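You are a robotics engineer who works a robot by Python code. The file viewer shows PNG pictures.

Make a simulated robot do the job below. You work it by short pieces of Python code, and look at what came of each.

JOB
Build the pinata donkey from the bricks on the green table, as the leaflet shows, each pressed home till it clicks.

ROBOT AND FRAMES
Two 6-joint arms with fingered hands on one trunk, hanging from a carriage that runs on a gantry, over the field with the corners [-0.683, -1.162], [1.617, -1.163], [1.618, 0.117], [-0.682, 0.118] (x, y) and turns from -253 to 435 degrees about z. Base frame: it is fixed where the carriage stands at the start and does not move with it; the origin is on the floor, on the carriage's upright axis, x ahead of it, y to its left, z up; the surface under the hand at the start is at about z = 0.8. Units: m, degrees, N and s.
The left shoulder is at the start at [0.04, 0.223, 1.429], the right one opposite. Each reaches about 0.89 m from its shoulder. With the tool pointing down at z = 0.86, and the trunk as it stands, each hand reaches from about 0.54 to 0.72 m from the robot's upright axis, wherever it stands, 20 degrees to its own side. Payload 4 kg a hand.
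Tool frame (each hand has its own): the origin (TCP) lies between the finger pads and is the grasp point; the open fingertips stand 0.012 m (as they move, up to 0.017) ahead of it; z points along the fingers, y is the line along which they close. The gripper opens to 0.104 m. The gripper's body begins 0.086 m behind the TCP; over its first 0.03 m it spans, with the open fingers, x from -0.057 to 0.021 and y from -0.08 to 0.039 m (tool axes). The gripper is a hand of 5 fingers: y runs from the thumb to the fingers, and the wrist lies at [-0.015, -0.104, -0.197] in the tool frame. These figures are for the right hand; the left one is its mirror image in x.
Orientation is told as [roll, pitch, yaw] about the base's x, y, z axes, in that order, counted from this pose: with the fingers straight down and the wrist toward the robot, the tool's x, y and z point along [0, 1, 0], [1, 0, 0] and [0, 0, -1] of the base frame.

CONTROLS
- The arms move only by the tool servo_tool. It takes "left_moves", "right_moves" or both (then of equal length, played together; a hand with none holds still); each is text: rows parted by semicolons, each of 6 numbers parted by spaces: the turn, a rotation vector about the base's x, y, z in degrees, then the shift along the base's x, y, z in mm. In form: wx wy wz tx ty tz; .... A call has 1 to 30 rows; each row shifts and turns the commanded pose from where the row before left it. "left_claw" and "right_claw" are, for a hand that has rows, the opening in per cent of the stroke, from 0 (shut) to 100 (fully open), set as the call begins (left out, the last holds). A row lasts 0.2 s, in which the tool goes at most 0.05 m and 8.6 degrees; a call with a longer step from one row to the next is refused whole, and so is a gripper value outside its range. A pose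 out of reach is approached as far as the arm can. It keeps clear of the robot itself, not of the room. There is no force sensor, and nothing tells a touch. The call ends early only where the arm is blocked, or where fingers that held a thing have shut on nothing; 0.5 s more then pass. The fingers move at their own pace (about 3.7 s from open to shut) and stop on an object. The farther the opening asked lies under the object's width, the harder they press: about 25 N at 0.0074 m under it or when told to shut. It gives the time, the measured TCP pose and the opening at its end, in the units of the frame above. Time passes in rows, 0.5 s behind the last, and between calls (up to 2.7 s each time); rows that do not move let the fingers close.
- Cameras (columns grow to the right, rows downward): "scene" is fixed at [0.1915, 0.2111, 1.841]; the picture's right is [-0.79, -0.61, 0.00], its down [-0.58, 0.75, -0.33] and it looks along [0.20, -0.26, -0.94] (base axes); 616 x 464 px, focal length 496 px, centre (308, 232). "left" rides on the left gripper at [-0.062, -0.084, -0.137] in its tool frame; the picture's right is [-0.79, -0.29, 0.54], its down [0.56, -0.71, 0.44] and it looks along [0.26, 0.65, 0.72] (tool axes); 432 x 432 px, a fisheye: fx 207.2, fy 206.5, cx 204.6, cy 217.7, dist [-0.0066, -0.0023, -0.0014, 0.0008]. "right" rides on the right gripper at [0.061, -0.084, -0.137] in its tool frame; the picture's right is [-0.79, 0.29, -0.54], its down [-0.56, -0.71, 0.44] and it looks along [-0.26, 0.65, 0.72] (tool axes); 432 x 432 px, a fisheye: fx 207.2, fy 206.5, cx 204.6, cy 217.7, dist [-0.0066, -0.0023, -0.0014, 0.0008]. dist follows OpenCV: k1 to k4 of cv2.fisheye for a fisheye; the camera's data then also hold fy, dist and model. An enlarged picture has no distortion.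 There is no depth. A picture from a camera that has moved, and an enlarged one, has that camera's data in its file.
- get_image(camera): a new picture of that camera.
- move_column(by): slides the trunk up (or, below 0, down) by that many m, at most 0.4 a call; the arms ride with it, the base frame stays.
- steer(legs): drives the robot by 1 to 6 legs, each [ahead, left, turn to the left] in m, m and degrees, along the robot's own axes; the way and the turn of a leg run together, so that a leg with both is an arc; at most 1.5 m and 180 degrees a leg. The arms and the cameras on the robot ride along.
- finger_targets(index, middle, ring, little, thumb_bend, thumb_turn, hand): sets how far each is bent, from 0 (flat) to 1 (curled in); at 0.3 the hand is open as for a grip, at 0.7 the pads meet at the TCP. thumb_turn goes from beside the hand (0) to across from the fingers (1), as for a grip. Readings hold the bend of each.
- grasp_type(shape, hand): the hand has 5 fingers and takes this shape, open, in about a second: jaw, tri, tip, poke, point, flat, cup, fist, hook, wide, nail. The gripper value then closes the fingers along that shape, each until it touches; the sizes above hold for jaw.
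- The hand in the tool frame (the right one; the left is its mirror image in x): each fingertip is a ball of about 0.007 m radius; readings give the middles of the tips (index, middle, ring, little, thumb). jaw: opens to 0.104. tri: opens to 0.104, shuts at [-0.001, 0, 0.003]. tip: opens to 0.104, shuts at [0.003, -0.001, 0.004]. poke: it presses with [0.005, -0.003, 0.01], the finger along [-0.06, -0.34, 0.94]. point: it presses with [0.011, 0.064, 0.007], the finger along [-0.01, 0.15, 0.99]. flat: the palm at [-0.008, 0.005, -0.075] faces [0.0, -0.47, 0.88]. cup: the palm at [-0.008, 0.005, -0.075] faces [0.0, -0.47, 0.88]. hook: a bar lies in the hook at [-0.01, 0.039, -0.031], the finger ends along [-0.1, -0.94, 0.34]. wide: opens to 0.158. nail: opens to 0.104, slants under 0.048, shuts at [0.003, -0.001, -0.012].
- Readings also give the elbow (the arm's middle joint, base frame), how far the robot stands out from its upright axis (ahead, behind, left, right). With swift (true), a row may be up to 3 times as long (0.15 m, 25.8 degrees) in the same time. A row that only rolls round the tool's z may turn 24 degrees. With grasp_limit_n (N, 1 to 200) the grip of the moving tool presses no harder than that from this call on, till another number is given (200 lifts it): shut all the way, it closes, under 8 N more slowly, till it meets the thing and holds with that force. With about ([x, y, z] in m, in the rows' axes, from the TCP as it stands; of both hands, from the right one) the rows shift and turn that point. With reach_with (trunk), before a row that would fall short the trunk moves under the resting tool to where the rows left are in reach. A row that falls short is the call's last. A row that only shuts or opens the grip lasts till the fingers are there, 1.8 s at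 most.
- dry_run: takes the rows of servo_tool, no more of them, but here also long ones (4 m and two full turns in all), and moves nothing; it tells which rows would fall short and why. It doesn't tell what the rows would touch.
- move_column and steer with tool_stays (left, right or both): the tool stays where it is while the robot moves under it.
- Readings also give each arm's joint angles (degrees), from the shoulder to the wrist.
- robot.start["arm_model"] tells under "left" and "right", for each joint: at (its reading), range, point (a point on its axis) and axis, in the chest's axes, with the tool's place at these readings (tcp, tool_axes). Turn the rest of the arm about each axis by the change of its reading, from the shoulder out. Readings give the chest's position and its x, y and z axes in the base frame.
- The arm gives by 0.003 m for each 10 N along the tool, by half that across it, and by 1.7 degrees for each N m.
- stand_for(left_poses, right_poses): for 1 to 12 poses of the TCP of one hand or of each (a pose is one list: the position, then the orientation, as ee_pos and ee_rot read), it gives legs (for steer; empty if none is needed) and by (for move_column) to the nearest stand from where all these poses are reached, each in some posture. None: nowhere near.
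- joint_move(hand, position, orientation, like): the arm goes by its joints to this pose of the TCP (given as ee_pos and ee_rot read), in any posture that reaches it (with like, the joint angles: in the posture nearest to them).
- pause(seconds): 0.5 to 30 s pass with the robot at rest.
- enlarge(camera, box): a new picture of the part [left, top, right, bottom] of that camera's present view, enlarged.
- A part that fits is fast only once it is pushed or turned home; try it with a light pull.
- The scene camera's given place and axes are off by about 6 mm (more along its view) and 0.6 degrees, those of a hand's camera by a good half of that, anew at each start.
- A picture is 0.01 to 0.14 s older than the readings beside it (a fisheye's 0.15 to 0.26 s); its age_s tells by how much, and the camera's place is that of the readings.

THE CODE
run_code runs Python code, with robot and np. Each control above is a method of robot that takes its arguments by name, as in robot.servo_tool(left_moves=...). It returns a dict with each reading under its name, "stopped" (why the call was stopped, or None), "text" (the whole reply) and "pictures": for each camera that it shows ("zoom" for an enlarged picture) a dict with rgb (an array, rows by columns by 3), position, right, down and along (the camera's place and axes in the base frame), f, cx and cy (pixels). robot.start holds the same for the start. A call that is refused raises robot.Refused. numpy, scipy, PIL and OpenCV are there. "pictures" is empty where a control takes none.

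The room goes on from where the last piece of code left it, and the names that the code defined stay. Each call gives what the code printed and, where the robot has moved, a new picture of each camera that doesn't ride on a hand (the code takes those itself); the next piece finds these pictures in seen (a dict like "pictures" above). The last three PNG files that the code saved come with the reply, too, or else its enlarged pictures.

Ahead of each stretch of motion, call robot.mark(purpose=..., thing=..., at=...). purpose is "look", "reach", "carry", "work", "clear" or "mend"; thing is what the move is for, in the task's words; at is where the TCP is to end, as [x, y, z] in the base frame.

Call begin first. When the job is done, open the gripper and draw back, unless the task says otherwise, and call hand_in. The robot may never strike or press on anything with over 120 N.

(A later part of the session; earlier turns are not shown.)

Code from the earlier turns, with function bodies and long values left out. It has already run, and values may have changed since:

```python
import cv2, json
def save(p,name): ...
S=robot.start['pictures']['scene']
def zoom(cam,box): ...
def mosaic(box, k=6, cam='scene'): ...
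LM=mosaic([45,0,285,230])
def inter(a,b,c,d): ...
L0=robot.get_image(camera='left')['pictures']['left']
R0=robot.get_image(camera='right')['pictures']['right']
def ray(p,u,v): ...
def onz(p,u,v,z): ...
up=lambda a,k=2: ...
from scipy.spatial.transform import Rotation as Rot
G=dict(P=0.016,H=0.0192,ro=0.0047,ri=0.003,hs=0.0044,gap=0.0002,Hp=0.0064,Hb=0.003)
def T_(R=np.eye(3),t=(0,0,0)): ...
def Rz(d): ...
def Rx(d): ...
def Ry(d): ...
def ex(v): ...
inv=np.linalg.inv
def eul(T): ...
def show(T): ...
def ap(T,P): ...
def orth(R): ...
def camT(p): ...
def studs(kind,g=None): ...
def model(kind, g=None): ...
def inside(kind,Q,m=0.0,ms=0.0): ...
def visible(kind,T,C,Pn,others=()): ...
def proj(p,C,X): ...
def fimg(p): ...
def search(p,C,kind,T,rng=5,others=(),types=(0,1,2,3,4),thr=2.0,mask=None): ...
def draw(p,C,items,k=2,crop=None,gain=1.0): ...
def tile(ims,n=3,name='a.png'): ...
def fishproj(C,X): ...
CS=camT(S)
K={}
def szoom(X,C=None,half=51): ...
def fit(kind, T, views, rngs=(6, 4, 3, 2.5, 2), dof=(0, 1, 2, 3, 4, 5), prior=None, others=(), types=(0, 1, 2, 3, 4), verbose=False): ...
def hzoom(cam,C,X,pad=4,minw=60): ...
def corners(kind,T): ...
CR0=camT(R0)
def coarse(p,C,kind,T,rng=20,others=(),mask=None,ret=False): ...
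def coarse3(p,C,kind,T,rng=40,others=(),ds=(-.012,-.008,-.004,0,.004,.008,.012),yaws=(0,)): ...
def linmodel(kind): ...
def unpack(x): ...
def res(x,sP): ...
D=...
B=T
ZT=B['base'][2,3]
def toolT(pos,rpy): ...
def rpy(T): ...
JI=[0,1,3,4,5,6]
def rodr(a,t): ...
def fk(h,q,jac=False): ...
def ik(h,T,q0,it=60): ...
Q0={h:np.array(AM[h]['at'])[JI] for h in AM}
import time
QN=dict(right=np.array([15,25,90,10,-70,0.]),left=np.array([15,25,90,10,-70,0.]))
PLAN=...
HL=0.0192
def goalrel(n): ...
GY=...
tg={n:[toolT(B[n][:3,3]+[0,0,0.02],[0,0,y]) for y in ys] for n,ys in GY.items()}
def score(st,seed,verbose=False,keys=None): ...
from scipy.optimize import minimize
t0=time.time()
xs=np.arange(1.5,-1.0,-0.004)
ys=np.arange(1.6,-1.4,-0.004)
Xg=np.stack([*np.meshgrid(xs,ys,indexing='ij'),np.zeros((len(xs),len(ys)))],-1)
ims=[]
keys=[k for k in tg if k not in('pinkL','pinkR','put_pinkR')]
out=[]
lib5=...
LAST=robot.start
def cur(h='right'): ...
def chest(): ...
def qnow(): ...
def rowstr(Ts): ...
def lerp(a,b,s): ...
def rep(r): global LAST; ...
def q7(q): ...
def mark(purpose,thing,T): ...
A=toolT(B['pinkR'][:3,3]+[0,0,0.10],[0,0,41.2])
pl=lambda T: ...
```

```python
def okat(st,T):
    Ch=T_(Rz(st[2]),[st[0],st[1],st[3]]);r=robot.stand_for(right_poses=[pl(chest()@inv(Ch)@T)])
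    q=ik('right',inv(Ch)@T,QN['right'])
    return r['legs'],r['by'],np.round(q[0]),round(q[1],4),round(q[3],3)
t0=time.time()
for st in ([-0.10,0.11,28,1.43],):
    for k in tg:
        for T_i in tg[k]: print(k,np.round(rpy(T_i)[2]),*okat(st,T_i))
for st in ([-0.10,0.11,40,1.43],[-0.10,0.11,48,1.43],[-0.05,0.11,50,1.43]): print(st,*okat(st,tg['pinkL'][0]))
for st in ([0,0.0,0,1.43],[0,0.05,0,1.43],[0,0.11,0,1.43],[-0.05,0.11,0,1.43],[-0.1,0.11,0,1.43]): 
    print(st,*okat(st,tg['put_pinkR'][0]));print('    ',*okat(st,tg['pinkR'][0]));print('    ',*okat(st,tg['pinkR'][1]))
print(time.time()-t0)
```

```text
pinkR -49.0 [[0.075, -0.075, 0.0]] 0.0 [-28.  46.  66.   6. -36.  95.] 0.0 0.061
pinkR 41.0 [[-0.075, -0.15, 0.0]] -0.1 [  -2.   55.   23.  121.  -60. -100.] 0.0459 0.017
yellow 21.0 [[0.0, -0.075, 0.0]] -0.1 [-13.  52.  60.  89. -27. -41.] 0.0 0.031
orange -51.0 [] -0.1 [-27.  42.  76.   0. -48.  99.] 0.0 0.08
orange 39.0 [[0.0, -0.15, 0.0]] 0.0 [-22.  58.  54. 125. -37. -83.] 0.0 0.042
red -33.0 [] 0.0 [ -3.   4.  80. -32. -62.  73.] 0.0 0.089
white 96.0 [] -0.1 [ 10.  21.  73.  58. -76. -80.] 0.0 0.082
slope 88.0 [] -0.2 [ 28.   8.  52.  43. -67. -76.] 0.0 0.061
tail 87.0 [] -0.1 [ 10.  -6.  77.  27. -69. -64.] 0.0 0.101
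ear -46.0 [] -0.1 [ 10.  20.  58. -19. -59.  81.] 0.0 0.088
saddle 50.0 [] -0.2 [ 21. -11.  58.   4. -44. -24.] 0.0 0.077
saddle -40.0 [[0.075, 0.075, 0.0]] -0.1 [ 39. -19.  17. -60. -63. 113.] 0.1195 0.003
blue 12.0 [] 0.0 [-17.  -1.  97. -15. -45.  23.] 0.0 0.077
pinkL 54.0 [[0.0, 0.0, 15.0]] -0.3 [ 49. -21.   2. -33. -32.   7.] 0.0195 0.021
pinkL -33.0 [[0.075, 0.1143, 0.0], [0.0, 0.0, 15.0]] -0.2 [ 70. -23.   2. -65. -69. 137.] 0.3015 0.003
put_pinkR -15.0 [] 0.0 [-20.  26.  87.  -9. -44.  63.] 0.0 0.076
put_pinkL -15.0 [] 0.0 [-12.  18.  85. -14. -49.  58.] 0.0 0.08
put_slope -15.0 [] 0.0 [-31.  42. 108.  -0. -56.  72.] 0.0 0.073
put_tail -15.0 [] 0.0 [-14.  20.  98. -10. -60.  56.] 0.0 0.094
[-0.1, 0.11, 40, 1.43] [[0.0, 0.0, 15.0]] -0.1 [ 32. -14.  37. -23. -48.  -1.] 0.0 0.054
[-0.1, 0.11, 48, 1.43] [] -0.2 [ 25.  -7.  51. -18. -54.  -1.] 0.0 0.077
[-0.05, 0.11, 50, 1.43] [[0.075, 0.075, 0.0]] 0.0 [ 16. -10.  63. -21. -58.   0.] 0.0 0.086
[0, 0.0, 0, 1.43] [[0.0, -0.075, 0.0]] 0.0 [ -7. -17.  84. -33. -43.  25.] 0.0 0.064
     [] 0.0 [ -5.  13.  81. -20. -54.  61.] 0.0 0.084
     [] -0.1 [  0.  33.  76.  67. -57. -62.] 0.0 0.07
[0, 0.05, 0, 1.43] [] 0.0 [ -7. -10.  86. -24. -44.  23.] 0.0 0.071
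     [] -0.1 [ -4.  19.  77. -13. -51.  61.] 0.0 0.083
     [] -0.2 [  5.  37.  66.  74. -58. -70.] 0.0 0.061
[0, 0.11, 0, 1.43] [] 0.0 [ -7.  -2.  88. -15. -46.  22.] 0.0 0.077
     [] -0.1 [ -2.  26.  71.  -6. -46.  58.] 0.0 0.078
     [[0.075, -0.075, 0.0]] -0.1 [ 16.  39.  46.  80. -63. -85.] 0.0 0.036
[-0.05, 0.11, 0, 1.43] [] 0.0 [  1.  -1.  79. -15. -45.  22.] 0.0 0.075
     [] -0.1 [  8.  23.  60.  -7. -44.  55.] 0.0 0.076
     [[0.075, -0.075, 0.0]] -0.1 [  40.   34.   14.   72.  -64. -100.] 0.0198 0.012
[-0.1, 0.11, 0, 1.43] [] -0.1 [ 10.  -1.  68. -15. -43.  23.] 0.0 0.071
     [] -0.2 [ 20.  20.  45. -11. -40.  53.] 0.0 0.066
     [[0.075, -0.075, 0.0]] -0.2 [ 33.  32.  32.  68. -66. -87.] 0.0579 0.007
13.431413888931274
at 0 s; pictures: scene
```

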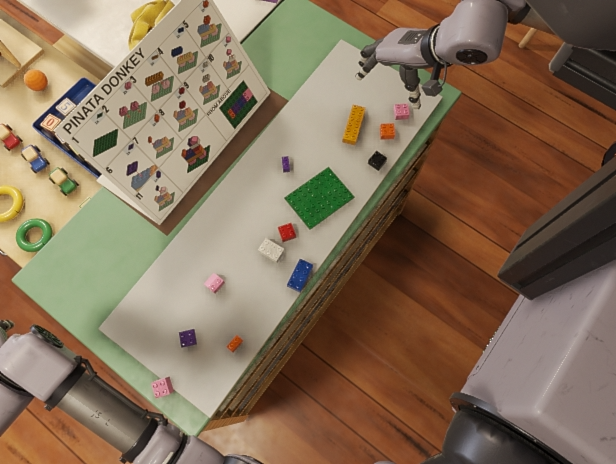

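```python
def mir(T):
    e=rpy(T);return toolT(T[:3,3]*[1,-1,1],[-e[0],e[1],-e[2]])
def drymir(st,Ts):
    Ch=T_(Rz(st[2]),[st[0],st[1],st[3]]);L=[mir(chest()@inv(Ch)@T) for T in Ts]
    return robot.dry_run(left_moves=rowstr([cur('left')]+L))['text'].split('\n')[0]
for st in ([-0.10,0.11,27,1.33],[-0.1,0.11,42,1.33]):
    print(st)
    Ch=T_(Rz(st[2]),[st[0],st[1],st[3]])
    for k in tg:
        T_i=tg[k][0];U=T_(t=[0,0,0.07])@T_i
        q=ik('right',inv(Ch)@T_i,QN['right']);q2=ik('right',inv(Ch)@U,q[0])
        print(k,np.round(q[0]),round(q[3],3),np.round(q2[0]),round(q2[3],3),drymir(st,[U,T_i])[:150])
```

```text
[-0.1, 0.11, 27, 1.33]
pinkR [-66.  87.  87.   7. -32. 151.] 0.006 [-66.  96. 113.  46. -33. 121.] 0.001 left hand would fall short: row 1, 2 (row 1: the arm can't take that pose from this posture; short by 0.233 m and 36.0 degrees; another posture of the
yellow [-38.  73.  84.  84. -13.  -8.] 0.017 [-59.  84.  72. -10.  12. 101.] 0.001 left hand would fall short: row 1, 2 (row 1: the arm can't take that pose from this posture; short by 0.126 m and 2.0 degrees; another posture of the 
orange [-52.  70.  98.  12. -53. 124.] 0.025 [-55.  77. 114.  27. -61. 124.] 0.028 left hand would fall short: row 1, 2 (row 1: the arm can't take that pose from this posture; short by 0.165 m and 30.0 degrees; another posture of the
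red [ -3.   4. 100. -29. -78.  62.] 0.099 [ -0.   4. 110. -27. -90.  56.] 0.093 every row is in reach
white [  7.  27.  94.  61. -85. -65.] 0.097 [  8.  32. 104.  66. -89. -55.] 0.083 every row is in reach
slope [ 24.   8.  77.  40. -83. -62.] 0.098 [ 25.   9.  88.  41. -92. -55.] 0.108 every row is in reach
tail [ 10.  -9.  96.  23. -86. -57.] 0.101 [ 13. -11. 105.  21. -97. -53.] 0.089 every row is in reach
ear [  7.  24.  81. -12. -77.  74.] 0.102 [  8.  28.  92.  -7. -88.  72.] 0.091 every row is in reach
saddle [ 19. -14.  79.  -0. -63. -23.] 0.1 [ 21. -17.  89.  -2. -75. -22.] 0.105 left hand would fall short: row 1, 2 (row 1: the arm would meet the robot's body; short by 0.035 m and 3.0 degrees; another posture of the arm reaches
blue [-17.  -2. 117. -12. -64.  16.] 0.089 [-14.  -3. 128. -12. -77.  12.] 0.074 every row is in reach
pinkL [ 36. -23.  43. -28. -60. -10.] 0.065 [ 35. -23.  58. -29. -72. -16.] 0.086 left hand would fall short: row 1, 2 (row 1: the arm would meet the robot's body; short by 0.152 m and 12.0 degrees; the last pose is in reach with th
put_pinkR [-26.  37. 108.  -1. -60.  66.] 0.08 [-34.  54. 120.   7. -66.  80.] 0.036 every row is in reach
put_pinkL [-15.  23. 106.  -7. -67.  55.] 0.093 [-15.  31. 118.  -1. -78.  57.] 0.068 every row is in reach
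put_slope [-41.  66. 125.  12. -62.  90.] 0.008 [-32.  71. 137.  29. -78.  87.] 0.016 left hand would fall short: row 1, 2 (row 1: the arm can't take that pose from this posture; short by 0.082 m and 12.0 degrees; the last pose is in re
put_tail [-14.  27. 115.  -3. -77.  55.] 0.075 [-12.  36. 126.   4. -88.  59.] 0.049 every row is in reach
[-0.1, 0.11, 42, 1.33]
pinkR [-66.  81.  99. -21. -28. 172.] 0.009 [-66.  96. 104. -59. -47. 172.] 0.001 left hand would fall short: row 1, 2 (row 1: the arm can't take that pose from this posture; short by 0.443 m and 60.0 degrees; the last pose is in re
yellow [-66.  94.  95. 104.  37.   7.] 0.021 [-66.  95. 113. 100.  34.   2.] 0.021 left hand would fall short: row 1, 2 (row 1: the arm can't take that pose from this posture; short by 0.345 m and 13.0 degrees; the last pose is in re
orange [-60.  76. 111.  12. -40. 150.] 0.011 [-66.  86. 120.   9. -56. 168.] 0.001 left hand would fall short: row 1, 2 (row 1: the arm can't take that pose from this posture; short by 0.375 m and 57.0 degrees; the last pose is in re
red [-21.  24. 111. -15. -84.  85.] 0.083 [-22.  32. 123.  -8. -96.  87.] 0.055 every row is in reach
white [-21.  57. 104.  84. -51. -56.] 0.062 [-39.  90. 113. 110. -25. -55.] 0.009 every row is in reach
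slope [  5.  31.  92.  57. -71. -48.] 0.091 [  5.  37. 103.  61. -76. -38.] 0.082 every row is in reach
tail [ -3.  11. 109.  35. -78. -40.] 0.088 [ -1.  13. 119.  37. -87. -33.] 0.074 every row is in reach
ear [-22.  49.  94.   9. -76. 103.] 0.067 [-49.  86. 108.  31. -67. 135.] 0.002 left hand would fall short: row 1 (row 1: the arm can't take that pose from this posture; short by 0.008 m and 2.0 degrees; another posture of the arm
saddle [  8.   2.  94.   7. -66.  -9.] 0.1 [ 11.   2. 104.   7. -78.  -7.] 0.097 every row is in reach
blue [-34.  17. 123. -13. -60.  47.] 0.08 [-36.  24. 135.  -8. -72.  50.] 0.049 every row is in reach
pinkL [ 26. -15.  66. -20. -70. -10.] 0.097 [ 28. -17.  77. -21. -81. -13.] 0.11 left hand would fall short: row 1, 2 (row 1: the arm would meet the robot's body; short by 0.015 m and 1.0 degrees; the last pose is in reach with the
put_pinkR [-66.  86. 110. -18. -49. 155.] 0.002 [-60.  71. 125.  -6. -48. 125.] 0.013 left hand would fall short: row 1, 2 (row 1: the arm can't take that pose from this posture; short by 0.179 m and 25.0 degrees; the last pose is in re
put_pinkL [-45.  50. 112.  -4. -59.  99.] 0.052 [-63.  80. 125.   3. -59. 128.] 0.007 left hand would fall short: row 1, 2 (row 1: the arm can't take that pose from this posture; short by 0.088 m and 14.0 degrees; another posture of the
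put_slope [-61.  72. 140.  25. -42.  90.] 0.011 [-44.  71. 144.  73. -59.  61.] 0.003 left hand would fall short: row 1, 2 (row 1: the arm can't take that pose from this posture; short by 0.242 m and 33.0 degrees; the last pose is in re
put_tail [-61.  78. 122.   1. -60. 127.] 0.013 [-43.  60. 139.  23. -81.  95.] 0.008 left hand would fall short: row 1, 2 (row 1: the arm can't take that pose from this posture; short by 0.126 m and 21.0 degrees; the last pose is in re
at 0 s; pictures: scene
```

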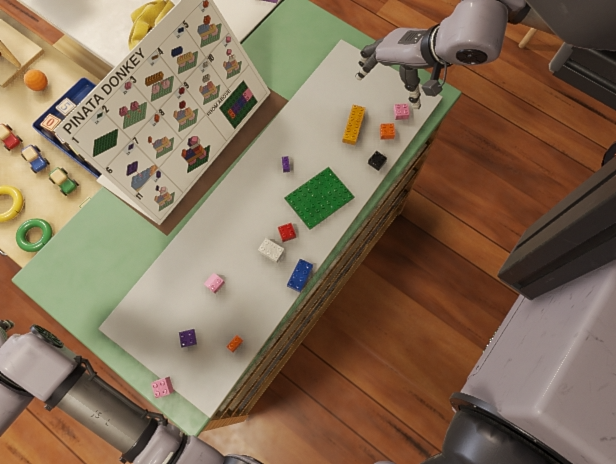

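```python
hs=np.arange(0,61,4)
for bx,cz in ((-0.04,1.43),(-0.09,1.43)):
    print(bx,cz);print('%14s'%'',' '.join('%3d'%h for h in hs))
    for k in tg:
      for T_i in tg[k]:
        row=[]
        for hd in hs:
            Ch=T_(Rz(hd),[bx,0.11,cz]);q=ik('right',inv(Ch)@T_i,QN['right'],25);q2=ik('right',inv(Ch)@T_(t=[0,0,0.06])@T_i,q[0],25)
            row.append('  .' if max(q[1],q2[1])>1e-3 else ('  b' if min(q[0][1],q2[0][1])<-10 else '%3d'%(1000*min(q[3],q2[3]))))
        print('%9s %4d'%(k,rpy(T_i)[2]),' '.join(row))
for k,hd in (('pinkR',10),('yellow',20),('blue',20),('saddle',32),('slope',20),('pinkL',48)):
    T_i=tg[k][0];print(k,drymir([-0.07,0.11,hd,1.43],[T_(t=[0,0,0.07])@T_i,T_i])[:200])
```

```text
-0.04 1.43
                 0   4   8  12  16  20  24  28  32  36  40  44  48  52  56  60
    pinkR  -48  76  77  76  74  72  63  51  39   .   .   .   .   .   .   .   .
    pinkR   41   .   7  21  26  28  29  27  24   .   .   .   .   .   .   .   .
   yellow   21  56  57  55  51  45  34  21   9   9   .   .   .   .   .   .   .
   orange  -51  82  84  86  86  85  75  63  51  39   .   .   .   .   .   .   .
   orange   38  56  56  54  48  37  28  27   .   .   .   .   .   .   .   .   .
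      red  -32   .   b   b   b   b  81  84  86  89  90  92  91  87  82  77  72
    white   95  68  78  87  93  96  98  96  91  85  77  67  54  38  18   .   .
    slope   88   .   b   b   b  72  81  88  91  91  90  86  81  75  67  56  43
     tail   86   .   .   .   .   .   b   b   b  96  93  90  87  84  81  79  76
      ear  -46  59  67  74  80  85  89  92  95  97  92  83  73  62  51  40   .
   saddle   50   .   .   .   .   .   .   b   b   b   b  84  85  84  84  83  81
   saddle  -39   .   .   .   .   .   .   .   .   .   b   b   b   b  96 101 105
     blue   11   .   .   .   b   b   b   b  71  69  67  64  61  58  56  54  52
    pinkL   53   .   .   .   .   .   .   .   .   .   .   b   b   b   b  91  95
    pinkL  -33   .   .   .   .   .   .   .   .   .   .   .   .   .   .   .   b
put_pinkR  -15  75  76  77  78  77  76  74  72  69  66  60  55   .   .   .   .
put_pinkL  -15   b  72  74  75  77  78  78  78  77  76  75  73  67  62   .   .
put_slope  -15  92  89  83  76  67  53  34   .   .   .   .   .   .   .   .   .
 put_tail  -15   b  85  87  88  89  90  86  79  70  59  47  31   .   .   .   .
-0.09 1.43
                 0   4   8  12  16  20  24  28  32  36  40  44  48  52  56  60
    pinkR  -48  69  72  74  73  72  69  63  52  42   .   .   .   .   .   .   .
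    pinkR   41   .   .   .   .   .   .   .   .   .   .   .   .   .   .   .   .
   yellow   21   2  31  41  44  44  40  34  21   7   .   .   .   .   .   .   .
   orange  -51  77  81  84  85  85  85  75  63  50  38   .   .   .   .   .   .
   orange   38  28  38  43  44  44  42  36  33   .   .  20   .   .   .   .   .
      red  -32   b   b   b   b  79  82  86  88  91  93  94  92  86  79  72  65
    white   95   .  35  53  65  74  80  84  85  84  80  74  62  47  29  17   .
    slope   88   .   .   .   .  10  41  57  68  74  78  79  77  72  66  56  42
     tail   86   .   .   .   b   b   b   b 101  99  97  94  90  86  82  76  71
      ear  -46   .  29  48  61  70  78  84  89  93  96  89  80  69  58  46   .
   saddle   50   .   .   .   .   b   b   b   b  80  82  83  83  83  82  80  78
   saddle  -39   .   .   .   .   .   .   .   b   b   b   b   b  83  89  95 100
     blue   11   .   .   b   b   b   b  76  76  75  73  71  68  65  62  59  57
    pinkL   53   .   .   .   .   .   .   .   .   b   b   b   b  79  85  91  95
    pinkL  -33   .   .   .   .   .   .   .   .   .   .   .   .   .   .   .   .
put_pinkR  -15  72  74  76  77  78  78  77  75  72  69  62  53  46   .   .   .
put_pinkL  -15  66  69  72  75  77  78  79  80  80  79  77  73  65  57  51   .
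put_slope  -15  96  96  93  87  78  67  50  19   .   .   .   .   .   .   .   .
 put_tail  -15   b  85  87  89  91  92  92  86  76  64  48  26   .   .   .   .
pinkR every row is in reach
yellow every row is in reach
blue left hand would fall short: row 1 (row 1: the arm would meet the robot's body; short by 0.006 m and 0.0 degrees; another posture of the arm reaches the last pose; with reach_with the robot looks for a
saddle every row is in reach
slope every row is in reach
pinkL every row is in reach
at 0 s; pictures: scene
```

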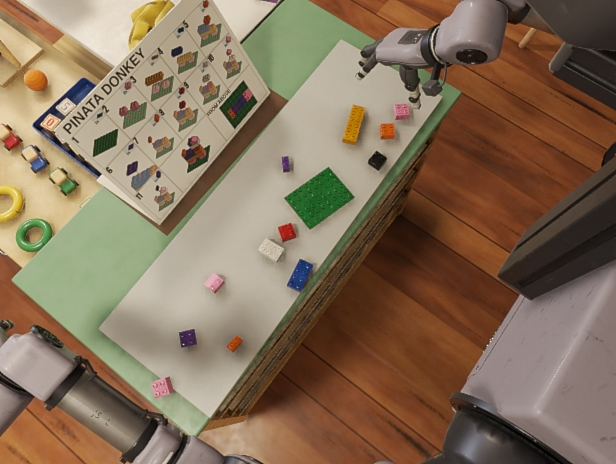

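```python
A=toolT(B['pinkR'][:3,3]+[0,0,0.10],[0,0,-48.8])
qa=ik('right',inv(chest())@A,QN['right'])[0];print(qa)
for s_ in np.linspace(0,1,11):
    T_i=chest()@fk('right',Q0['right']+s_*(qa-Q0['right']));print(round(s_,1),T_i[:3,3],np.round(rpy(T_i)),np.linalg.norm(T_i[:3,3]-lerp(cur(),A,s_)[:3,3]).round(3))
# leaflet corners
def tri(obs):
    Am=np.zeros((3,3));b=np.zeros(3)
    for o,d in obs:
        M=np.eye(3)-np.outer(d,d);Am+=M;b+=M@o
    return np.linalg.solve(Am,b)
print(tri([(LM['position'],ray(LM,55,783)),(R0['position'],ray(R0,(1100-864)/2,56/2))]),onz(LM,695,1348,0.81),onz(LM,1352,555,0.81))
```

```text
[ -7.3334  16.3796  98.2238 -14.0369 -68.2759  56.9119]
0.0 [ 0.4083 -0.3097  1.0703] [0. 0. 0.] 0.001
0.1 [ 0.4304 -0.2292  1.1057] [ 33.   2. -13.] 0.108
0.2 [ 0.4567 -0.1851  1.1719] [ 66.  15. -22.] 0.206
0.3 [ 0.4868 -0.1907  1.2447] [102.  34. -19.] 0.283
0.4 [ 0.5162 -0.2433  1.296 ] [151.  47.   4.] 0.33
0.5 [ 0.5379 -0.3245  1.305 ] [-155.   39.   34.] 0.343
0.6 [ 0.5454 -0.4081  1.2658] [-118.   17.   43.] 0.322
0.7 [ 0.5352 -0.4698  1.1876] [-88.  -7.  35.] 0.27
0.8 [ 0.5082 -0.4956  1.0892] [-54. -21.  11.] 0.194
0.9 [ 0.4681 -0.4833  0.9904] [-20. -18. -21.] 0.101
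1.0 [ 0.4191 -0.4394  0.9064] [  0.  -0. -49.] 0.0
[0.8339 0.1222 1.061 ] [0.682  0.1092 0.81  ] [ 0.7077 -0.3061  0.81  ]
at 0 s; pictures: none, as the robot has not moved
```

```python
mark('reach','pink 2x2 brick (front leg)',B['pinkR'][:3,3]+[0,0,0.02])
r=rep(robot.grasp_type(shape='tri',hand='right'))
try:
    r=rep(robot.joint_move(hand='right',position=pl(A)[:3],orientation=pl(A)[3:],like=q7(qa)))
    print(r['text'])
except robot.Refused as e: print('refused',e)
```

```text
t 0.9 stopped None pos [0.4084, -0.3096, 1.0712] rot [0.1, 0.0, 0.0] w 0.1039
   tips [[10.7, 57.7, 2.7], [-10.0, 59.2, 4.2], [-26.4, -7.0, -53.9], [-41.5, -11.4, -56.0], [0.0, -58.9, 1.8]] bend [0.3, 0.3, 0.94, 0.92, 0.3, 0.98] 
   q [-5.9, 53.9, 0.0, 124.8, -141.4, 71.8, -150.9] base [0.0012, 0.0006, -0.1] chest [0.0001, -0.0007, 1.4294]
t 5.7 stopped None pos [0.4193, -0.4396, 0.9057] rot [0.0, -0.1, -48.8] w 0.1039
   tips [[10.7, 57.7, 2.7], [-10.0, 59.2, 4.2], [-25.6, -6.9, -55.3], [-42.4, -10.0, -62.4], [0.8, -59.7, 2.1]] bend [0.3, 0.3, 0.95, 0.96, 0.3, 0.98] 
   q [-7.3, 16.5, 0.0, 98.0, -14.0, -68.1, 57.0] base [0.0012, 0.0006, -0.1] chest [0.0002, -0.0007, 1.4298]
clock: 5.7
left_ee_pos: [0.5921, 0.4244, 1.0436]
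left_ee_rot: [0.1, 0.0, 0.0]
left_gripper_width: 0.1036
left_shape: jaw
left_bend: [0.3, 0.3, 0.3, 0.3, 0.3, 0.98]
left_fingertips: [[-0.0105, 0.0575, 0.0033], [0.0097, 0.0586, 0.0036], [0.0314, 0.0592, -0.0005], [0.055, 0.0552, -0.0186], [-0.0002, -0.0589, 0.0013]]
left_joint angles: [23.2, 23.8, 0.0, 88.5, 23.9, -74.8, -0.6]
left_elbow: [0.1907, 0.362, 1.1523]
right_ee_pos: [0.4193, -0.4396, 0.9057]
right_ee_rot: [0.0, -0.1, -48.8]
right_gripper_width: 0.1039
right_shape: tri
right_bend: [0.3, 0.3, 0.95, 0.96, 0.3, 0.98]
right_fingertips: [[0.0107, 0.0577, 0.0027], [-0.01, 0.0592, 0.0042], [-0.0256, -0.0069, -0.0553], [-0.0424, -0.01, -0.0624], [0.0008, -0.0597, 0.0021]]
right_joint angles: [-7.3, 16.5, 0.0, 98.0, -14.0, -68.1, 57.0]
right_elbow: [0.0296, -0.321, 1.1]
trunk travel left (down, up): [-0.682, 0.118]
robot x, y, heading: [0.0012, 0.0006, -0.1]
stands out: [0.669, 0.094, 0.487, 0.509]
chest position: [0.0002, -0.0007, 1.4298]
chest axes: [[1.0, 0.0, 0.0001], [0.0, 1.0, 0.0], [-0.0001, 0.0, 1.0]]
at 6 s; pictures: scene
```

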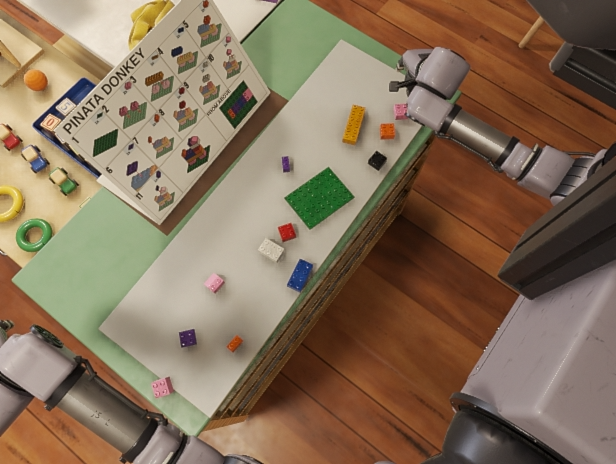

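```python
def look(cam='right'):
    p=robot.get_image(camera=cam)['pictures'][cam];p['cam']=cam;return p
R1=look();C1=camT(R1)
print('cam in tool',show(inv(cur())@C1),show(inv(toolT(robot.start['right_ee_pos'],robot.start['right_ee_rot']))@CR0))
ims=[up(R1['rgb'],1.3)];NEW=[]
for n in ('pinkR','orange','yellow'):
    C=C1@D['right'];p=hzoom('right',C,corners(K[n],B[n]),pad=8,minw=40)
    T_i=coarse(p,C,K[n],B[n],40);T_i,ob=fit(K[n],T_i,[(p,C)],verbose=True);print(n,show(T_i),'|',show(B[n]))
    NEW.append((n,p,ob[0]));ims.append(draw(p,C,[(K[n],T_i)],k=1.3))
tile(ims,2)
```

```text
cam in tool pos [  61.69  -84.5  -137.65] rpy [ 31.13  32.8  159.88] pos [  62.94  -84.   -136.39] rpy [ 31.14  32.97 159.9 ]
  n [251] med 0.203
pinkR pos [ 419.24 -440.87  806.24] rpy [  -0.1    -0.44 -138.68] | pos [ 419.13 -439.42  806.42] rpy [   0.      0.   -138.82]
  n [207] med 0.194
orange pos [ 415.54 -376.31  806.06] rpy [  -0.42   -1.52 -141.27] | pos [ 416.1  -374.46  806.42] rpy [   0.      0.   -141.23]
  n [551] med 0.241
yellow pos [ 488.83 -343.69  805.05] rpy [ -0.87   0.19 -68.66] | pos [ 489.14 -342.3   806.42] rpy [  0.     0.   -68.82]
at 6 s; pictures: a.png
```

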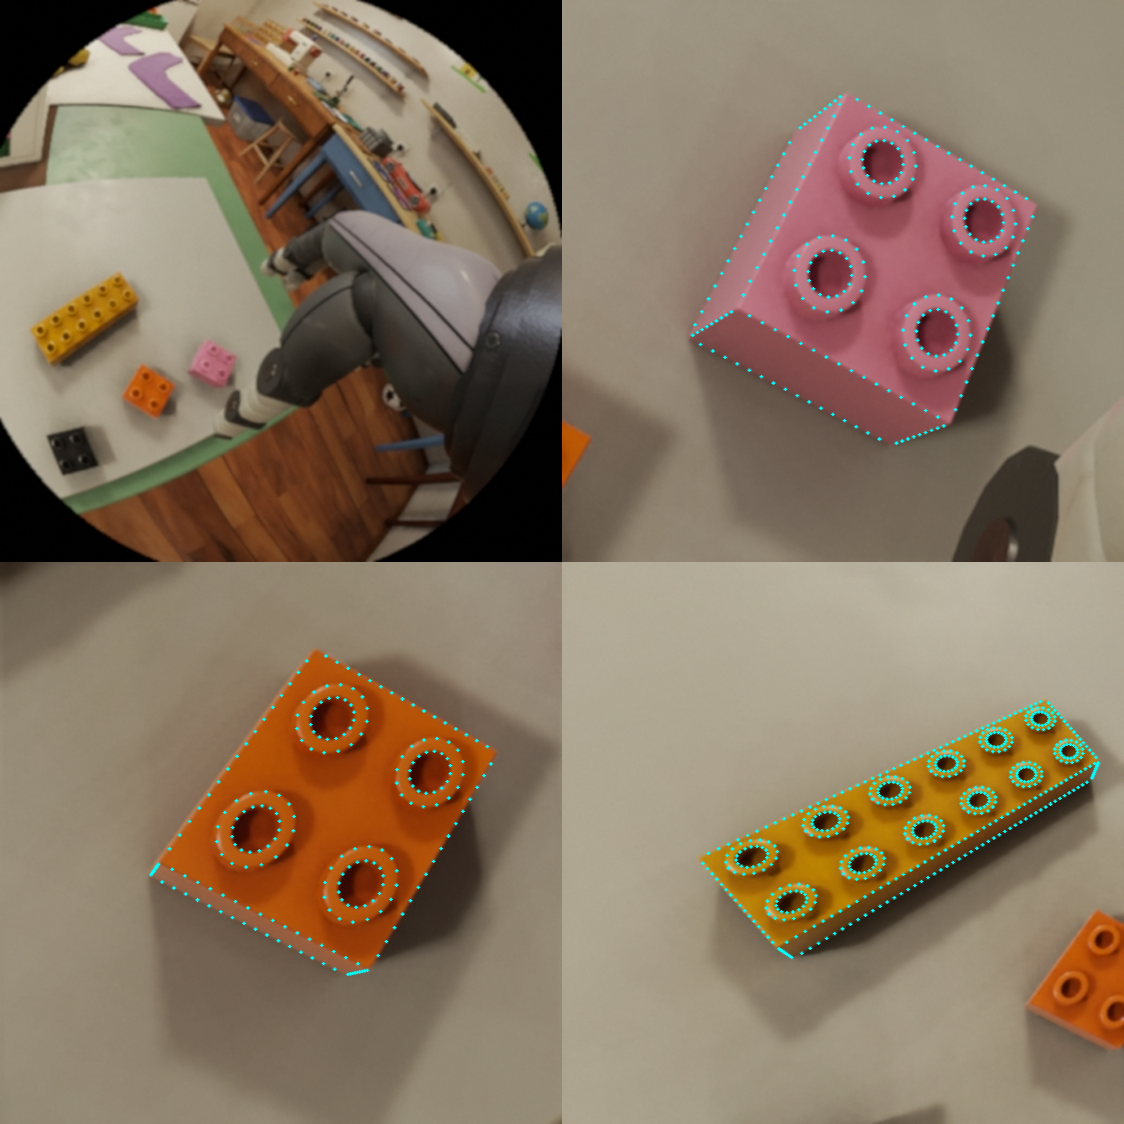

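```python
XN=T_(Rot.from_euler('xyz',[31.13,32.9,159.89],degrees=True).as_matrix(),[0.0615,-0.0842,-0.137])
X=XN@D['right']
CMD=A.copy()
def ease(n): 
    s=np.arange(1,n+1)/n;return 0.5*s+0.5*(3*s**2-2*s**3)
def line(a,b,n): return [lerp(a,b,s) for s in ease(n)]
def go(Ts,claw=None,**kw):
    global CMD
    if claw is not None: kw['right_claw']=float(claw)
    r=robot.servo_tool(right_moves=rowstr([CMD]+list(Ts)),**kw);CMD=Ts[-1].copy();rep(r)
    print('   cmd',np.round(CMD[:3,3],4),np.round(rpy(CMD),2),'off mm',np.round((cur()[:3,3]-CMD[:3,3])*1000,1),'deg',np.round(np.degrees(Rot.from_matrix(cur()[:3,:3]@CMD[:3,:3].T).as_rotvec()),2))
    return r
Tb,_=fit('b22',coarse(NEW[0][1],CMD@X,'b22',B['pinkR'],30),[(NEW[0][1],CMD@X)]);print(show(Tb))
Tb=T_(Rz(-138.75),[*Tb[:2,3],0.806])
Gp=Tb@toolT([0,0,0.0205],[0,0,90])@T_(t=[0.001,0,0])
print(Gp[:3,3],rpy(Gp))
r=go(line(CMD,Gp,9),claw=46)
print(r['pictures'].keys())
R2=look();p=hzoom('right',CMD@X,ap(CMD,[[0,-.04,0.01],[0,.04,0.01],[.02,0,.02],[-.02,0,0]]),pad=10)
def drawtips(im,p,C,k,Tt=None):
    for t in LAST['right_fingertips']:
        Xw=ap(CMD if Tt is None else Tt,t);u=proj(p,C,Xw);d=Xw-C[:3,3];d/=np.linalg.norm(d);a=np.cross(d,[0,0,1.]);a/=np.linalg.norm(a);b=np.cross(d,a)
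        an=np.linspace(0,2*np.pi,30);U=proj(p,C,Xw+0.007*(np.outer(np.cos(an),a)+np.outer(np.sin(an),b)))
        cv2.polylines(im,[((U+.5)*k).astype(np.int32)],True,(0,255,0),1,cv2.LINE_AA)
    return im
Tb2,_=fit('b22',coarse(p,CMD@X,'b22',Tb,30),[(p,CMD@X)],verbose=True);print(show(Tb2),'in tool',show(inv(CMD)@Tb2))
tile([up(R2['rgb']),drawtips(draw(p,CMD@X,[('b22',Tb2)]),p,CMD@X,2)],2)
```

```text
pos [ 418.77 -441.29  806.46] rpy [  -0.17   -0.54 -138.69]
[ 0.4195 -0.4406  0.8265] [  0.     0.   -48.75]
t 7.8 stopped None pos [0.4206, -0.4403, 0.8262] rot [0.0, -0.2, -48.8] w 0.0478
   tips [[8.2, 30.7, 4.7], [-9.8, 32.1, 3.7], [-25.6, -6.9, -55.3], [-42.4, -10.0, -62.4], [-0.1, -32.0, 2.8]] bend [0.51, 0.52, 0.95, 0.96, 0.52, 1.0] 
   q [-5.0, 13.0, 0.0, 81.0, -19.6, -53.7, 61.3] base [0.0012, 0.0006, -0.1] chest [0.0001, -0.0007, 1.4298]
   cmd [ 0.4195 -0.4406  0.8265] [  0.     0.   -48.75] off mm [ 1.1  0.3 -0.3] deg [-0.15 -0.13 -0.05]
dict_keys([])
  n [39] med 0.279
pos [ 422.51 -438.76  807.46] rpy [   0.65    0.25 -139.67] in tool pos [ 3.48  0.56 19.04] rpy [-179.35   -0.25 -179.08]
at 8 s; pictures: scene, a.png
```

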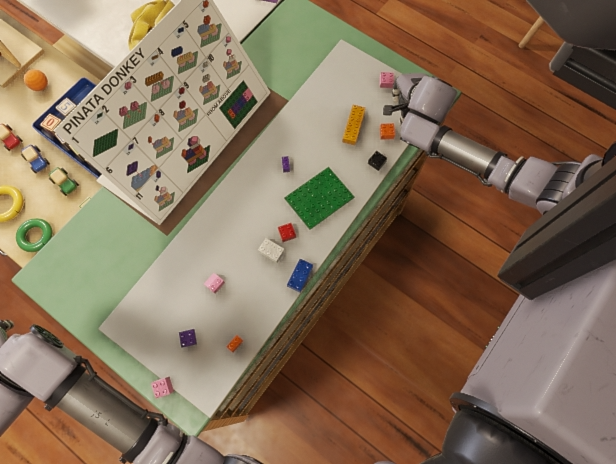

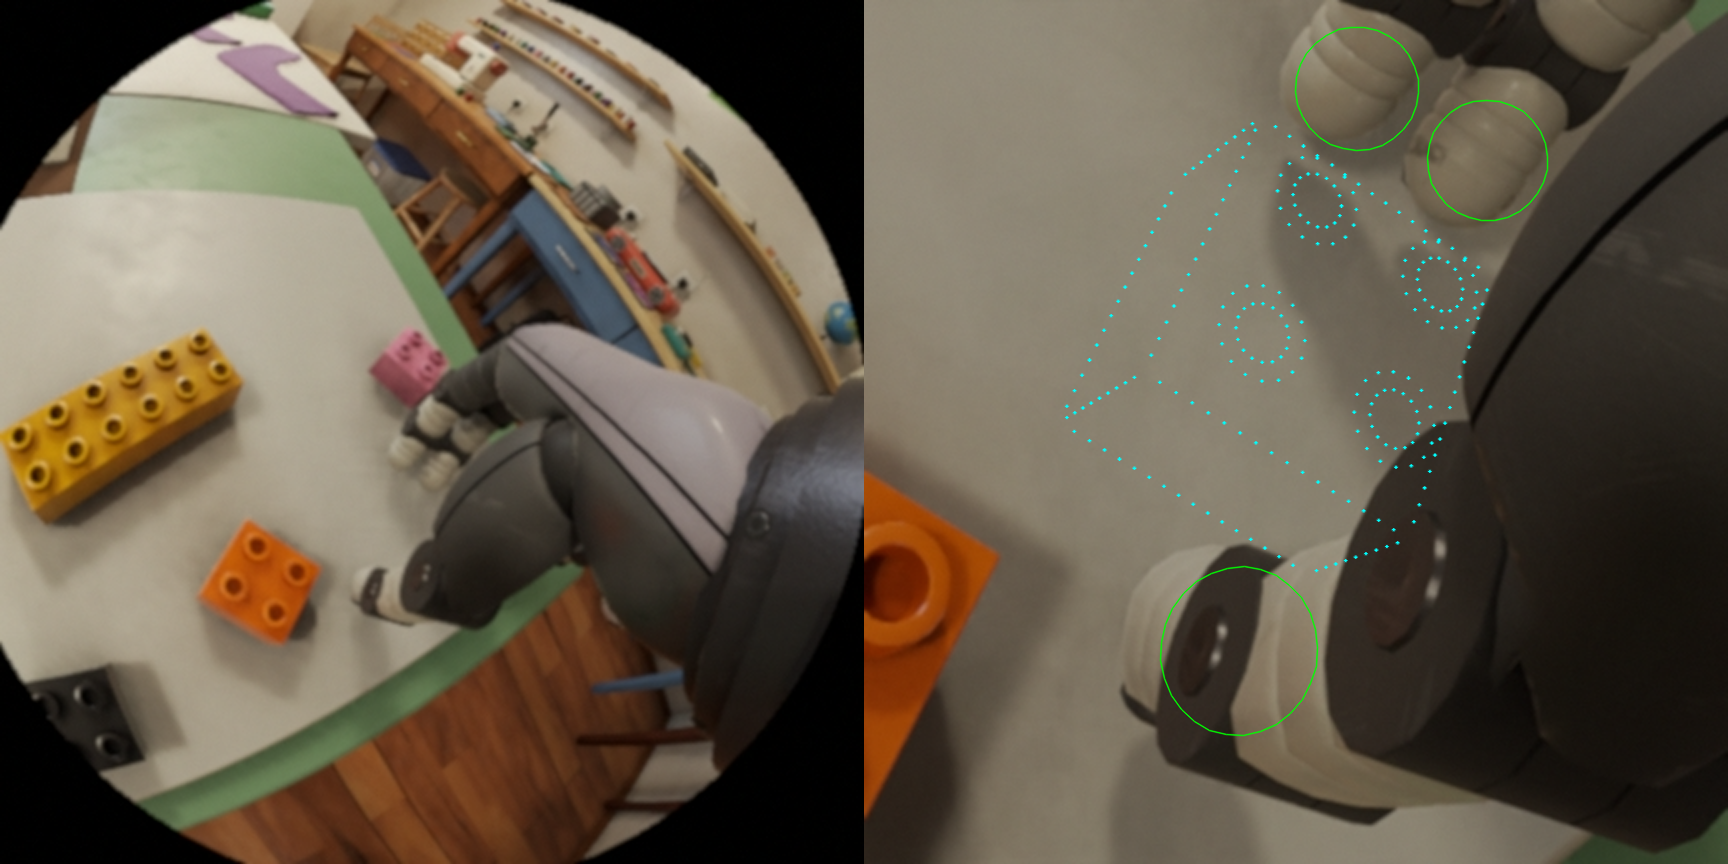

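```python
print(LAST['text'])
print(rowstr([A]+line(A,Gp,9)))
P_=onz(S,387,79,0.82);print(P_)
CSc=CS@D['scene']
p=szoom(P_);p2=zoom('right',[170,150,250,230]);p2['cam']='right'
tile([up(p['rgb'],1.6),up(p2['rgb'],1.7)],2)
```

```text
clock: 7.8
left_ee_pos: [0.592, 0.4244, 1.0435]
left_ee_rot: [0.1, 0.0, 0.0]
left_gripper_width: 0.1036
left_shape: jaw
left_bend: [0.3, 0.3, 0.3, 0.3, 0.3, 0.98]
left_fingertips: [[-0.0105, 0.0575, 0.0033], [0.0097, 0.0586, 0.0036], [0.0314, 0.0592, -0.0005], [0.055, 0.0552, -0.0186], [-0.0002, -0.0589, 0.0013]]
left_joint angles: [23.1, 23.8, 0.0, 88.5, 23.9, -74.8, -0.6]
left_elbow: [0.1907, 0.362, 1.1523]
right_ee_pos: [0.4206, -0.4403, 0.8262]
right_ee_rot: [0.0, -0.2, -48.8]
right_gripper_width: 0.0478
right_shape: tri
right_bend: [0.51, 0.52, 0.95, 0.96, 0.52, 1.0]
right_fingertips: [[0.0082, 0.0307, 0.0047], [-0.0098, 0.0321, 0.0037], [-0.0256, -0.0069, -0.0553], [-0.0424, -0.01, -0.0624], [-0.0001, -0.032, 0.0028]]
right_joint angles: [-5.0, 13.0, 0.0, 81.0, -19.6, -53.7, 61.3]
right_elbow: [0.0452, -0.3008, 1.0911]
right joints allow a turn about the tool's z of: [120.0, -150.0]
trunk travel left (down, up): [-0.682, 0.118]
robot x, y, heading: [0.0012, 0.0006, -0.1]
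stands out: [0.668, 0.094, 0.487, 0.502]
chest position: [0.0001, -0.0007, 1.4298]
chest axes: [[1.0, 0.0, 0.0], [0.0, 1.0, 0.0], [0.0, 0.0, 1.0]]
0.000 0.000 0.004 0.029 -0.088 -5.810; 0.000 0.000 0.005 0.040 -0.123 -8.113; 0.000 0.000 0.006 0.049 -0.148 -9.757; 0.000 0.000 0.007 0.053 -0.163 -10.744; 0.000 0.000 0.007 0.055 -0.168 -11.073; 0.000 0.000 0.007 0.053 -0.163 -10.744; 0.000 0.000 0.006 0.049 -0.148 -9.757; 0.000 0.000 0.005 0.040 -0.123 -8.113; 0.000 0.000 0.004 0.029 -0.088 -5.810
[ 0.5014 -0.5058  0.82  ]
at 8 s; pictures: a.png
```

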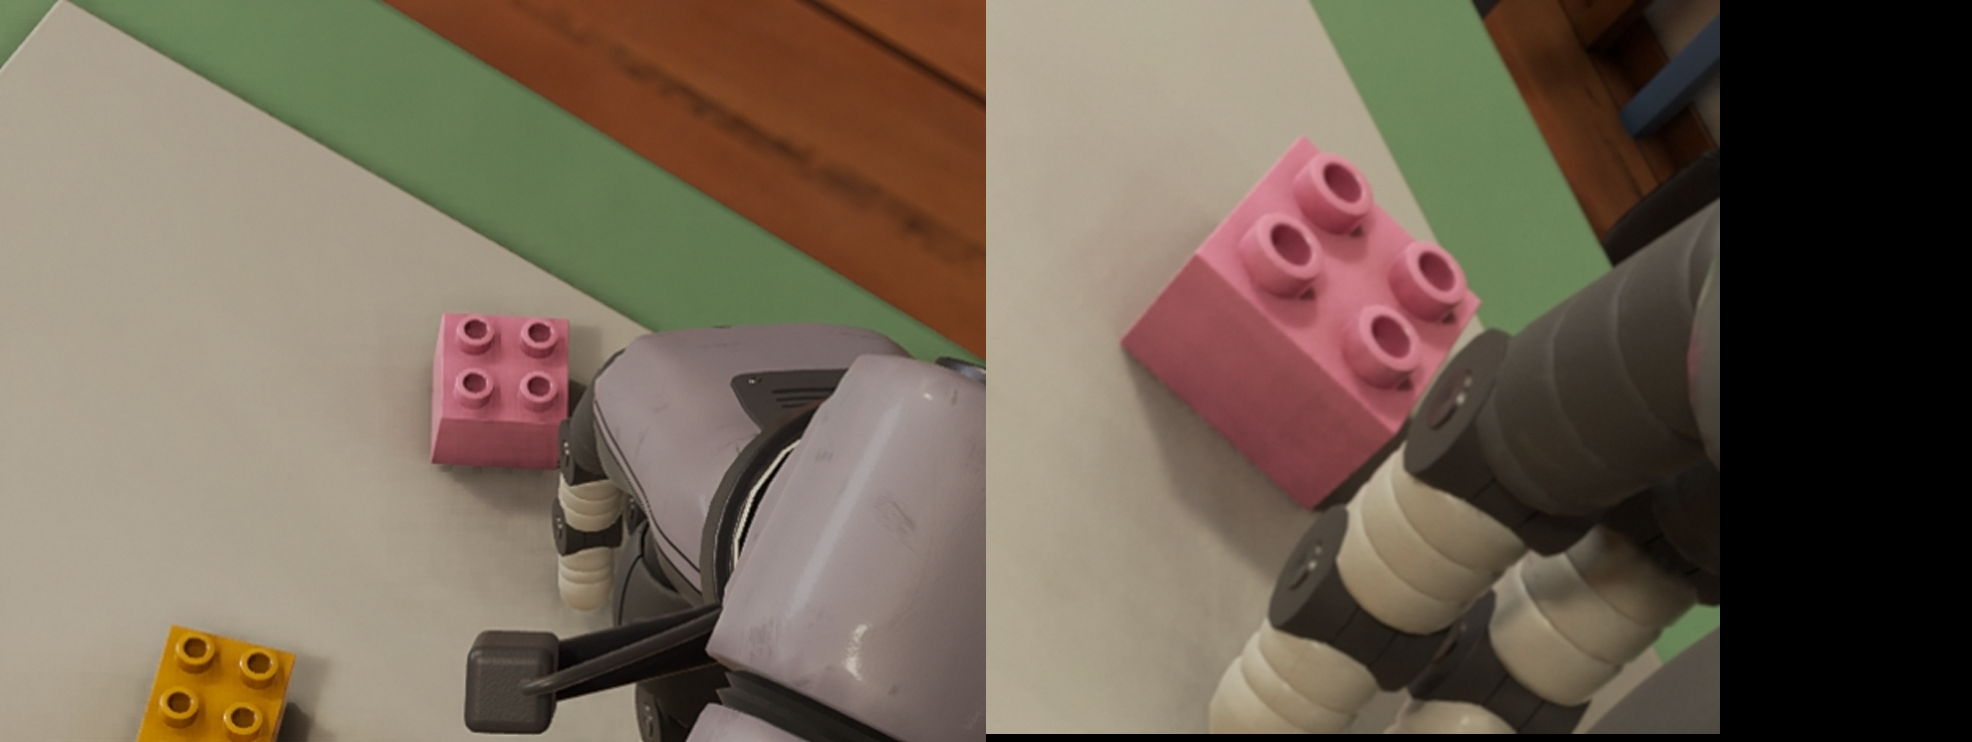

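```python
C2=CMD@X
P_=onz(dict(p,position=CSc[:3,3],right=CSc[:3,0],down=CSc[:3,1],along=CSc[:3,2]),507/1.6,358/1.6,ZT+0.0235)
T_i=coarse3(p,CSc,'b22',T_(Rz(-145),[*P_[:2],ZT]),15,ds=(0,),yaws=range(-9,10,3))
T_i,ob=fit('b22',T_i,[(p,CSc)],dof=(2,3,4),verbose=True);print('scene',show(T_i))
T2,ob2=fit('b22',coarse(p2,C2,'b22',T_i,40),[(p2,C2)],verbose=True);print('hand',show(T2))
ims=[draw(p2,C2,[('b22',T2)],k=1.3)]
for n in ('orange','yellow','black'):
    q=hzoom('right',C2,corners(K[n],B[n]),pad=8,minw=40)
    T3=coarse(q,C2,K[n],B[n],30);T3,ob=fit(K[n],T3,[(q,C2)],verbose=True);print(n,show(T3),'|',show(B[n]))
    ims.append(draw(q,C2,[(K[n],T3)],k=1.3))
def sfit(n,rng=12):
    q=szoom(B[n][:3,3],CSc);T3=coarse(q,CSc,K[n],B[n],rng)
    d=T3[:3,3]-CSc[:3,3];T3[:3,3]+=d*(B[n][2,3]-T3[2,3])/d[2]
    T3,ob=fit(K[n],T3,[(q,CSc)],dof=(2,3,4));return T3,len(ob[0][0]),q
for n in B:
    if n!='pinkR':
        T3,k_,_=sfit(n);print(n,k_,np.round((T3[:3,3]-B[n][:3,3])*1000,2),np.round(eul(T3)-eul(B[n]),2))
tile(ims,2)
Gp=T_(Rz(eul(T2)[2]),[*T2[:2,3],0.806])@toolT([0,0,0.0175],[0,0,90])@T_(t=[0.001,0,0])
print(ik('right',inv(chest())@Gp,qnow()))
```

```text
n [242] med 0.153
scene pos [ 497.5  -492.29  806.55] rpy [   0.      0.   -146.66]
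  n [211] med 0.295
hand pos [ 497.86 -493.95  805.22] rpy [  -0.03   -0.22 -146.67]
  n [224] med 0.247
orange pos [ 416.71 -376.45  804.8 ] rpy [  -0.15    0.19 -141.27] | pos [ 416.1  -374.46  806.42] rpy [   0.      0.   -141.23]
  n [560] med 0.224
yellow pos [ 489.6  -344.34  804.61] rpy [ -0.34   0.02 -68.85] | pos [ 489.14 -342.3   806.42] rpy [  0.     0.   -68.82]
  n [111] med 0.257
black pos [ 390.87 -300.72  812.37] rpy [ -1.77   0.12 -91.89] | pos [ 390.81 -297.33  806.42] rpy [  0.     0.   -91.79]
base 1875 [0.07 0.03 0.  ] [ 0.  0. -0.]
yellow 578 [-0.01 -0.02  0.  ] [0.   0.   0.02]
orange 240 [-0.   -0.03  0.  ] [ 0.  0. -0.]
black 246 [-0.03  0.    0.  ] [0.   0.   0.17]
ear 138 [-0.03 -0.15  0.  ] [0.   0.   0.06]
red 239 [-0.01 -0.    0.  ] [ 0.    0.   -0.01]
white 334 [ 0.03 -0.    0.  ] [0. 0. 0.]
blue 408 [ 0. -0.  0.] [ 0.  0. -0.]
slope 196 [ 0.01 -0.    0.  ] [0.   0.   0.01]
saddle 217 [ 0.02 -0.02  0.  ] [ 0.    0.   -0.01]
tail 128 [-0. -0.  0.] [0.   0.   0.04]
pinkL 242 [-0.04  0.01  0.  ] [ 0.    0.   -0.16]
(array([ 13.2963,  14.9221,  56.8737, -20.1986, -50.4229,  66.1722]), np.float64(1.5459118567974495e-05), np.float64(37.92210943274475), np.float64(0.0788412710933077))
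at 8 s; pictures: a.png
```

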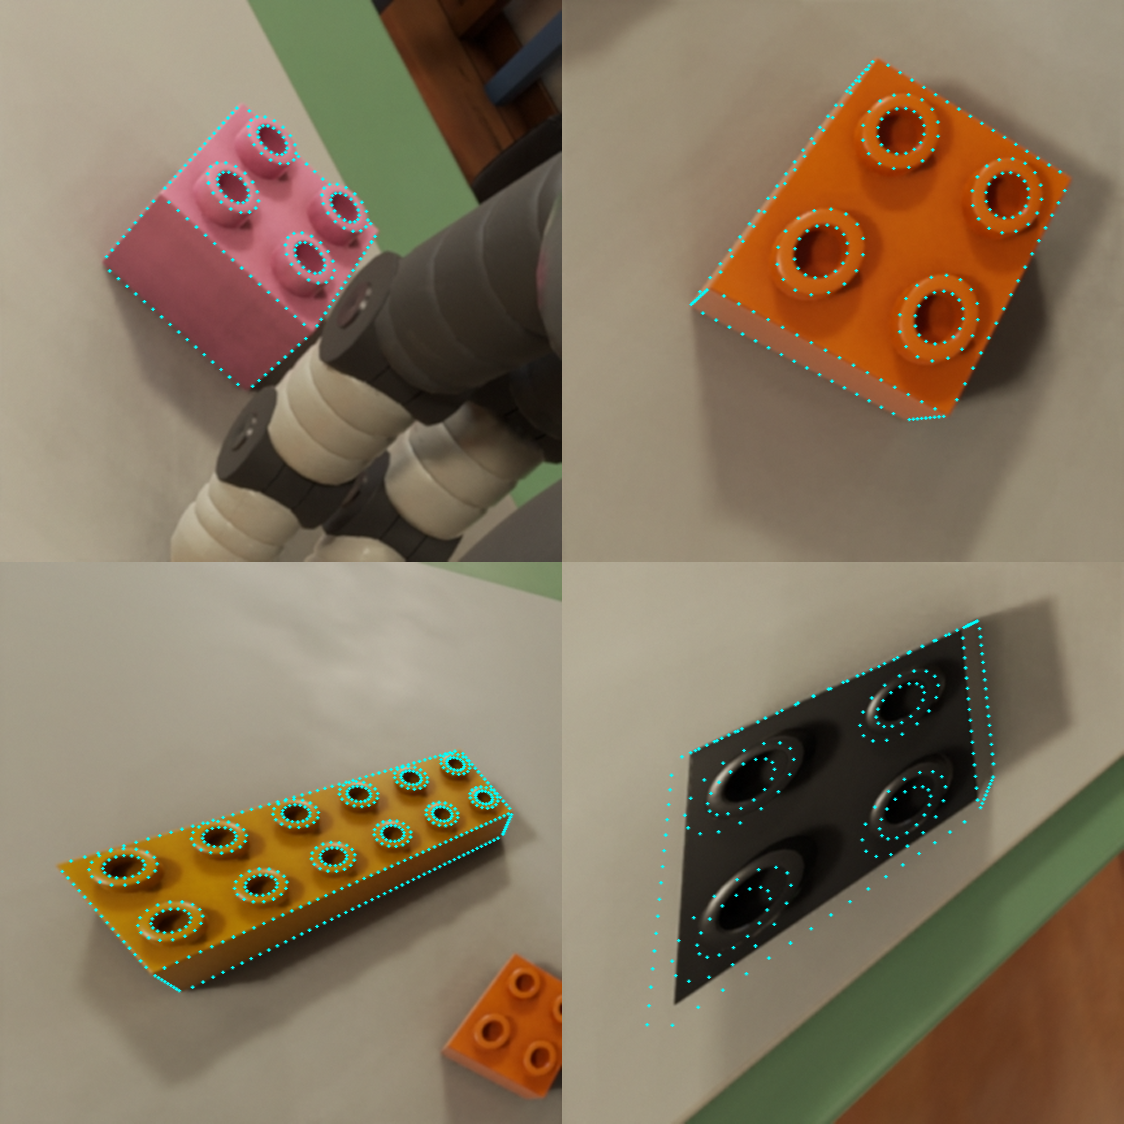

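```python
lib6=r'''
def sm(s): s=np.clip(s,0,1);return s*s*(3-2*s)
def arc(a,b,ztop,v=0.035,r=0.03,wmax=8.0,v0=0.008,v1=0.006,acc=0.012,ua=None,ub=None):
    # up from a, across at ztop, down to b, with rounded corners; the turn is made on the way
    pa=a[:3,3];pb=b[:3,3];ua=np.array([0,0,1.]) if ua is None else np.array(ua);ub=np.array([0,0,1.]) if ub is None else np.array(ub)
    A1=pa+ua*max(ztop-pa[2],0)/ua[2];B1=pb+ub*max(ztop-pb[2],0)/ub[2];L=np.linalg.norm(B1-A1);d=(B1-A1)/max(L,1e-9)
    la=np.linalg.norm(A1-pa);lb=np.linalg.norm(B1-pb);ra=min(r,la*0.6);rb=min(r,lb*0.6);rh=min(1.3*r,L/2)
    t=np.linspace(0,1,60)[:,None];bz=lambda p,q,w:(1-t)**2*p+2*t*(1-t)*q+t*t*w;ln=lambda p,q:p+t*(q-p)
    P=np.vstack([ln(pa,A1-ua*ra),bz(A1-ua*ra,A1,A1+d*rh),ln(A1+d*rh,B1-d*rh),bz(B1-d*rh,B1,B1-ub*rb),ln(B1-ub*rb,pb)])
    s=np.r_[0,np.cumsum(np.linalg.norm(np.diff(P,axis=0),axis=1))]
    w=Rot.from_matrix(b[:3,:3]@a[:3,:3].T).as_rotvec();u=np.clip((s-s[60])/(s[239]-s[60]),0,1);f=0.5*u+0.5*sm(u)
    vv=np.minimum(v,np.minimum(np.sqrt(v0**2+2*acc*s),np.sqrt(v1**2+2*acc*0.6*(s[-1]-s))))
    dt=np.maximum(np.diff(s)/vv[1:],np.diff(f)*np.degrees(np.linalg.norm(w))/wmax)+1e-9;tt=np.r_[0,np.cumsum(dt)];n=int(np.ceil(tt[-1]))
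    out=[]
    for k in range(1,n+1):
        x=tt[-1]*k/n;out.append(T_(Rot.from_rotvec(w*np.interp(x,tt,f)).as_matrix()@a[:3,:3],[np.interp(x,tt,P[:,i]) for i in range(3)]))
    return out
def check(Ts):
    t=robot.dry_run(right_moves=rowstr([CMD]+list(Ts)))['text'].split('\n')[0]
    q=qnow();m=[]
    for T in Ts:
        q,e,mm,sv=ik('right',inv(chest())@T,q);m.append((e,mm,sv,q[1]))
    m=np.array(m);print(len(Ts),'rows:',t[:260],'| sv min %.3f j2 min %.0f err %.4f'%(m[:,2].min(),m[:,3].min(),m[:,0].max()))
    return t.startswith('every')
def gripview(kind,Tt,rng=30,pad=10,ds=(-.004,-.002,0,.002,.004),yaws=(0,)):
    # Tt: expected pose of the brick in the tool frame
    p=hzoom('right',X,corners(kind,Tt),pad=pad)
    T,ob=fit(kind,coarse3(p,X,kind,Tt,rng,ds=ds,yaws=yaws),[(p,X)],rngs=(8,6,4,3,2.5,2),verbose=True)
    F=T_(Rx(180));e=eul(F@T);print('in tool: pos',np.round(T[:3,3]*1000,2),'axis tilt',np.round(np.degrees(T[:2,2]),2),'yaw',round((e[2]+45)%90-45,2))
    return T,p,drawtips(draw(p,X,[(kind,T)]),p,X,2,np.eye(4))
'''
exec(lib6)
B['pinkR']=T_i
Tb=T_(Rz(eul(T2)[2]),[*T2[:2,3],0.805])
Gp=Tb@toolT([0,0,0.018],[0,0,90])@T_(t=[0.0005,0,0])
Ts=arc(CMD,Gp,0.868,r=0.02)
print(np.array([t[:3,3] for t in Ts]))
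if check(Ts):
    mark('mend','pink 2x2 brick (front leg)',Gp)
    go(Ts,claw=48)
    Hh,p,im=gripview('b22',inv(CMD)@Tb);tile([up(look()['rgb']),im],2)
```

```text
[[ 0.4195 -0.4406  0.8389]
 [ 0.4227 -0.4428  0.8604]
 [ 0.4464 -0.4587  0.868 ]
 [ 0.4721 -0.4761  0.868 ]
 [ 0.4928 -0.49    0.8631]
 [ 0.4983 -0.4937  0.8452]
 [ 0.4983 -0.4937  0.8312]
 [ 0.4983 -0.4937  0.823 ]]
8 rows: every row is in reach | sv min 0.079 j2 min 14 err 0.0000
t 9.8 stopped None pos [0.4979, -0.4921, 0.8235] rot [0.2, -0.1, -56.6] w 0.0493
   tips [[7.5, 32.1, 4.4], [-10.4, 32.5, 3.8], [-25.6, -6.9, -55.3], [-42.4, -10.0, -62.4], [-0.2, -33.6, 3.6]] bend [0.51, 0.51, 0.95, 0.96, 0.51, 1.0] 
   q [13.1, 15.0, 0.0, 57.0, -20.2, -50.2, 66.3] base [0.0012, 0.0006, -0.1] chest [0.0001, -0.0007, 1.4298]
   cmd [ 0.4983 -0.4937  0.823 ] [  0.     0.   -56.67] off mm [-0.4  1.6  0.5] deg [ 0.03 -0.22  0.07]
  n [194] med 0.245
in tool: pos [-0.57  0.36 18.51] axis tilt [ 0.41 -0.07] yaw -0.1
at 10 s; pictures: scene, a.png
```

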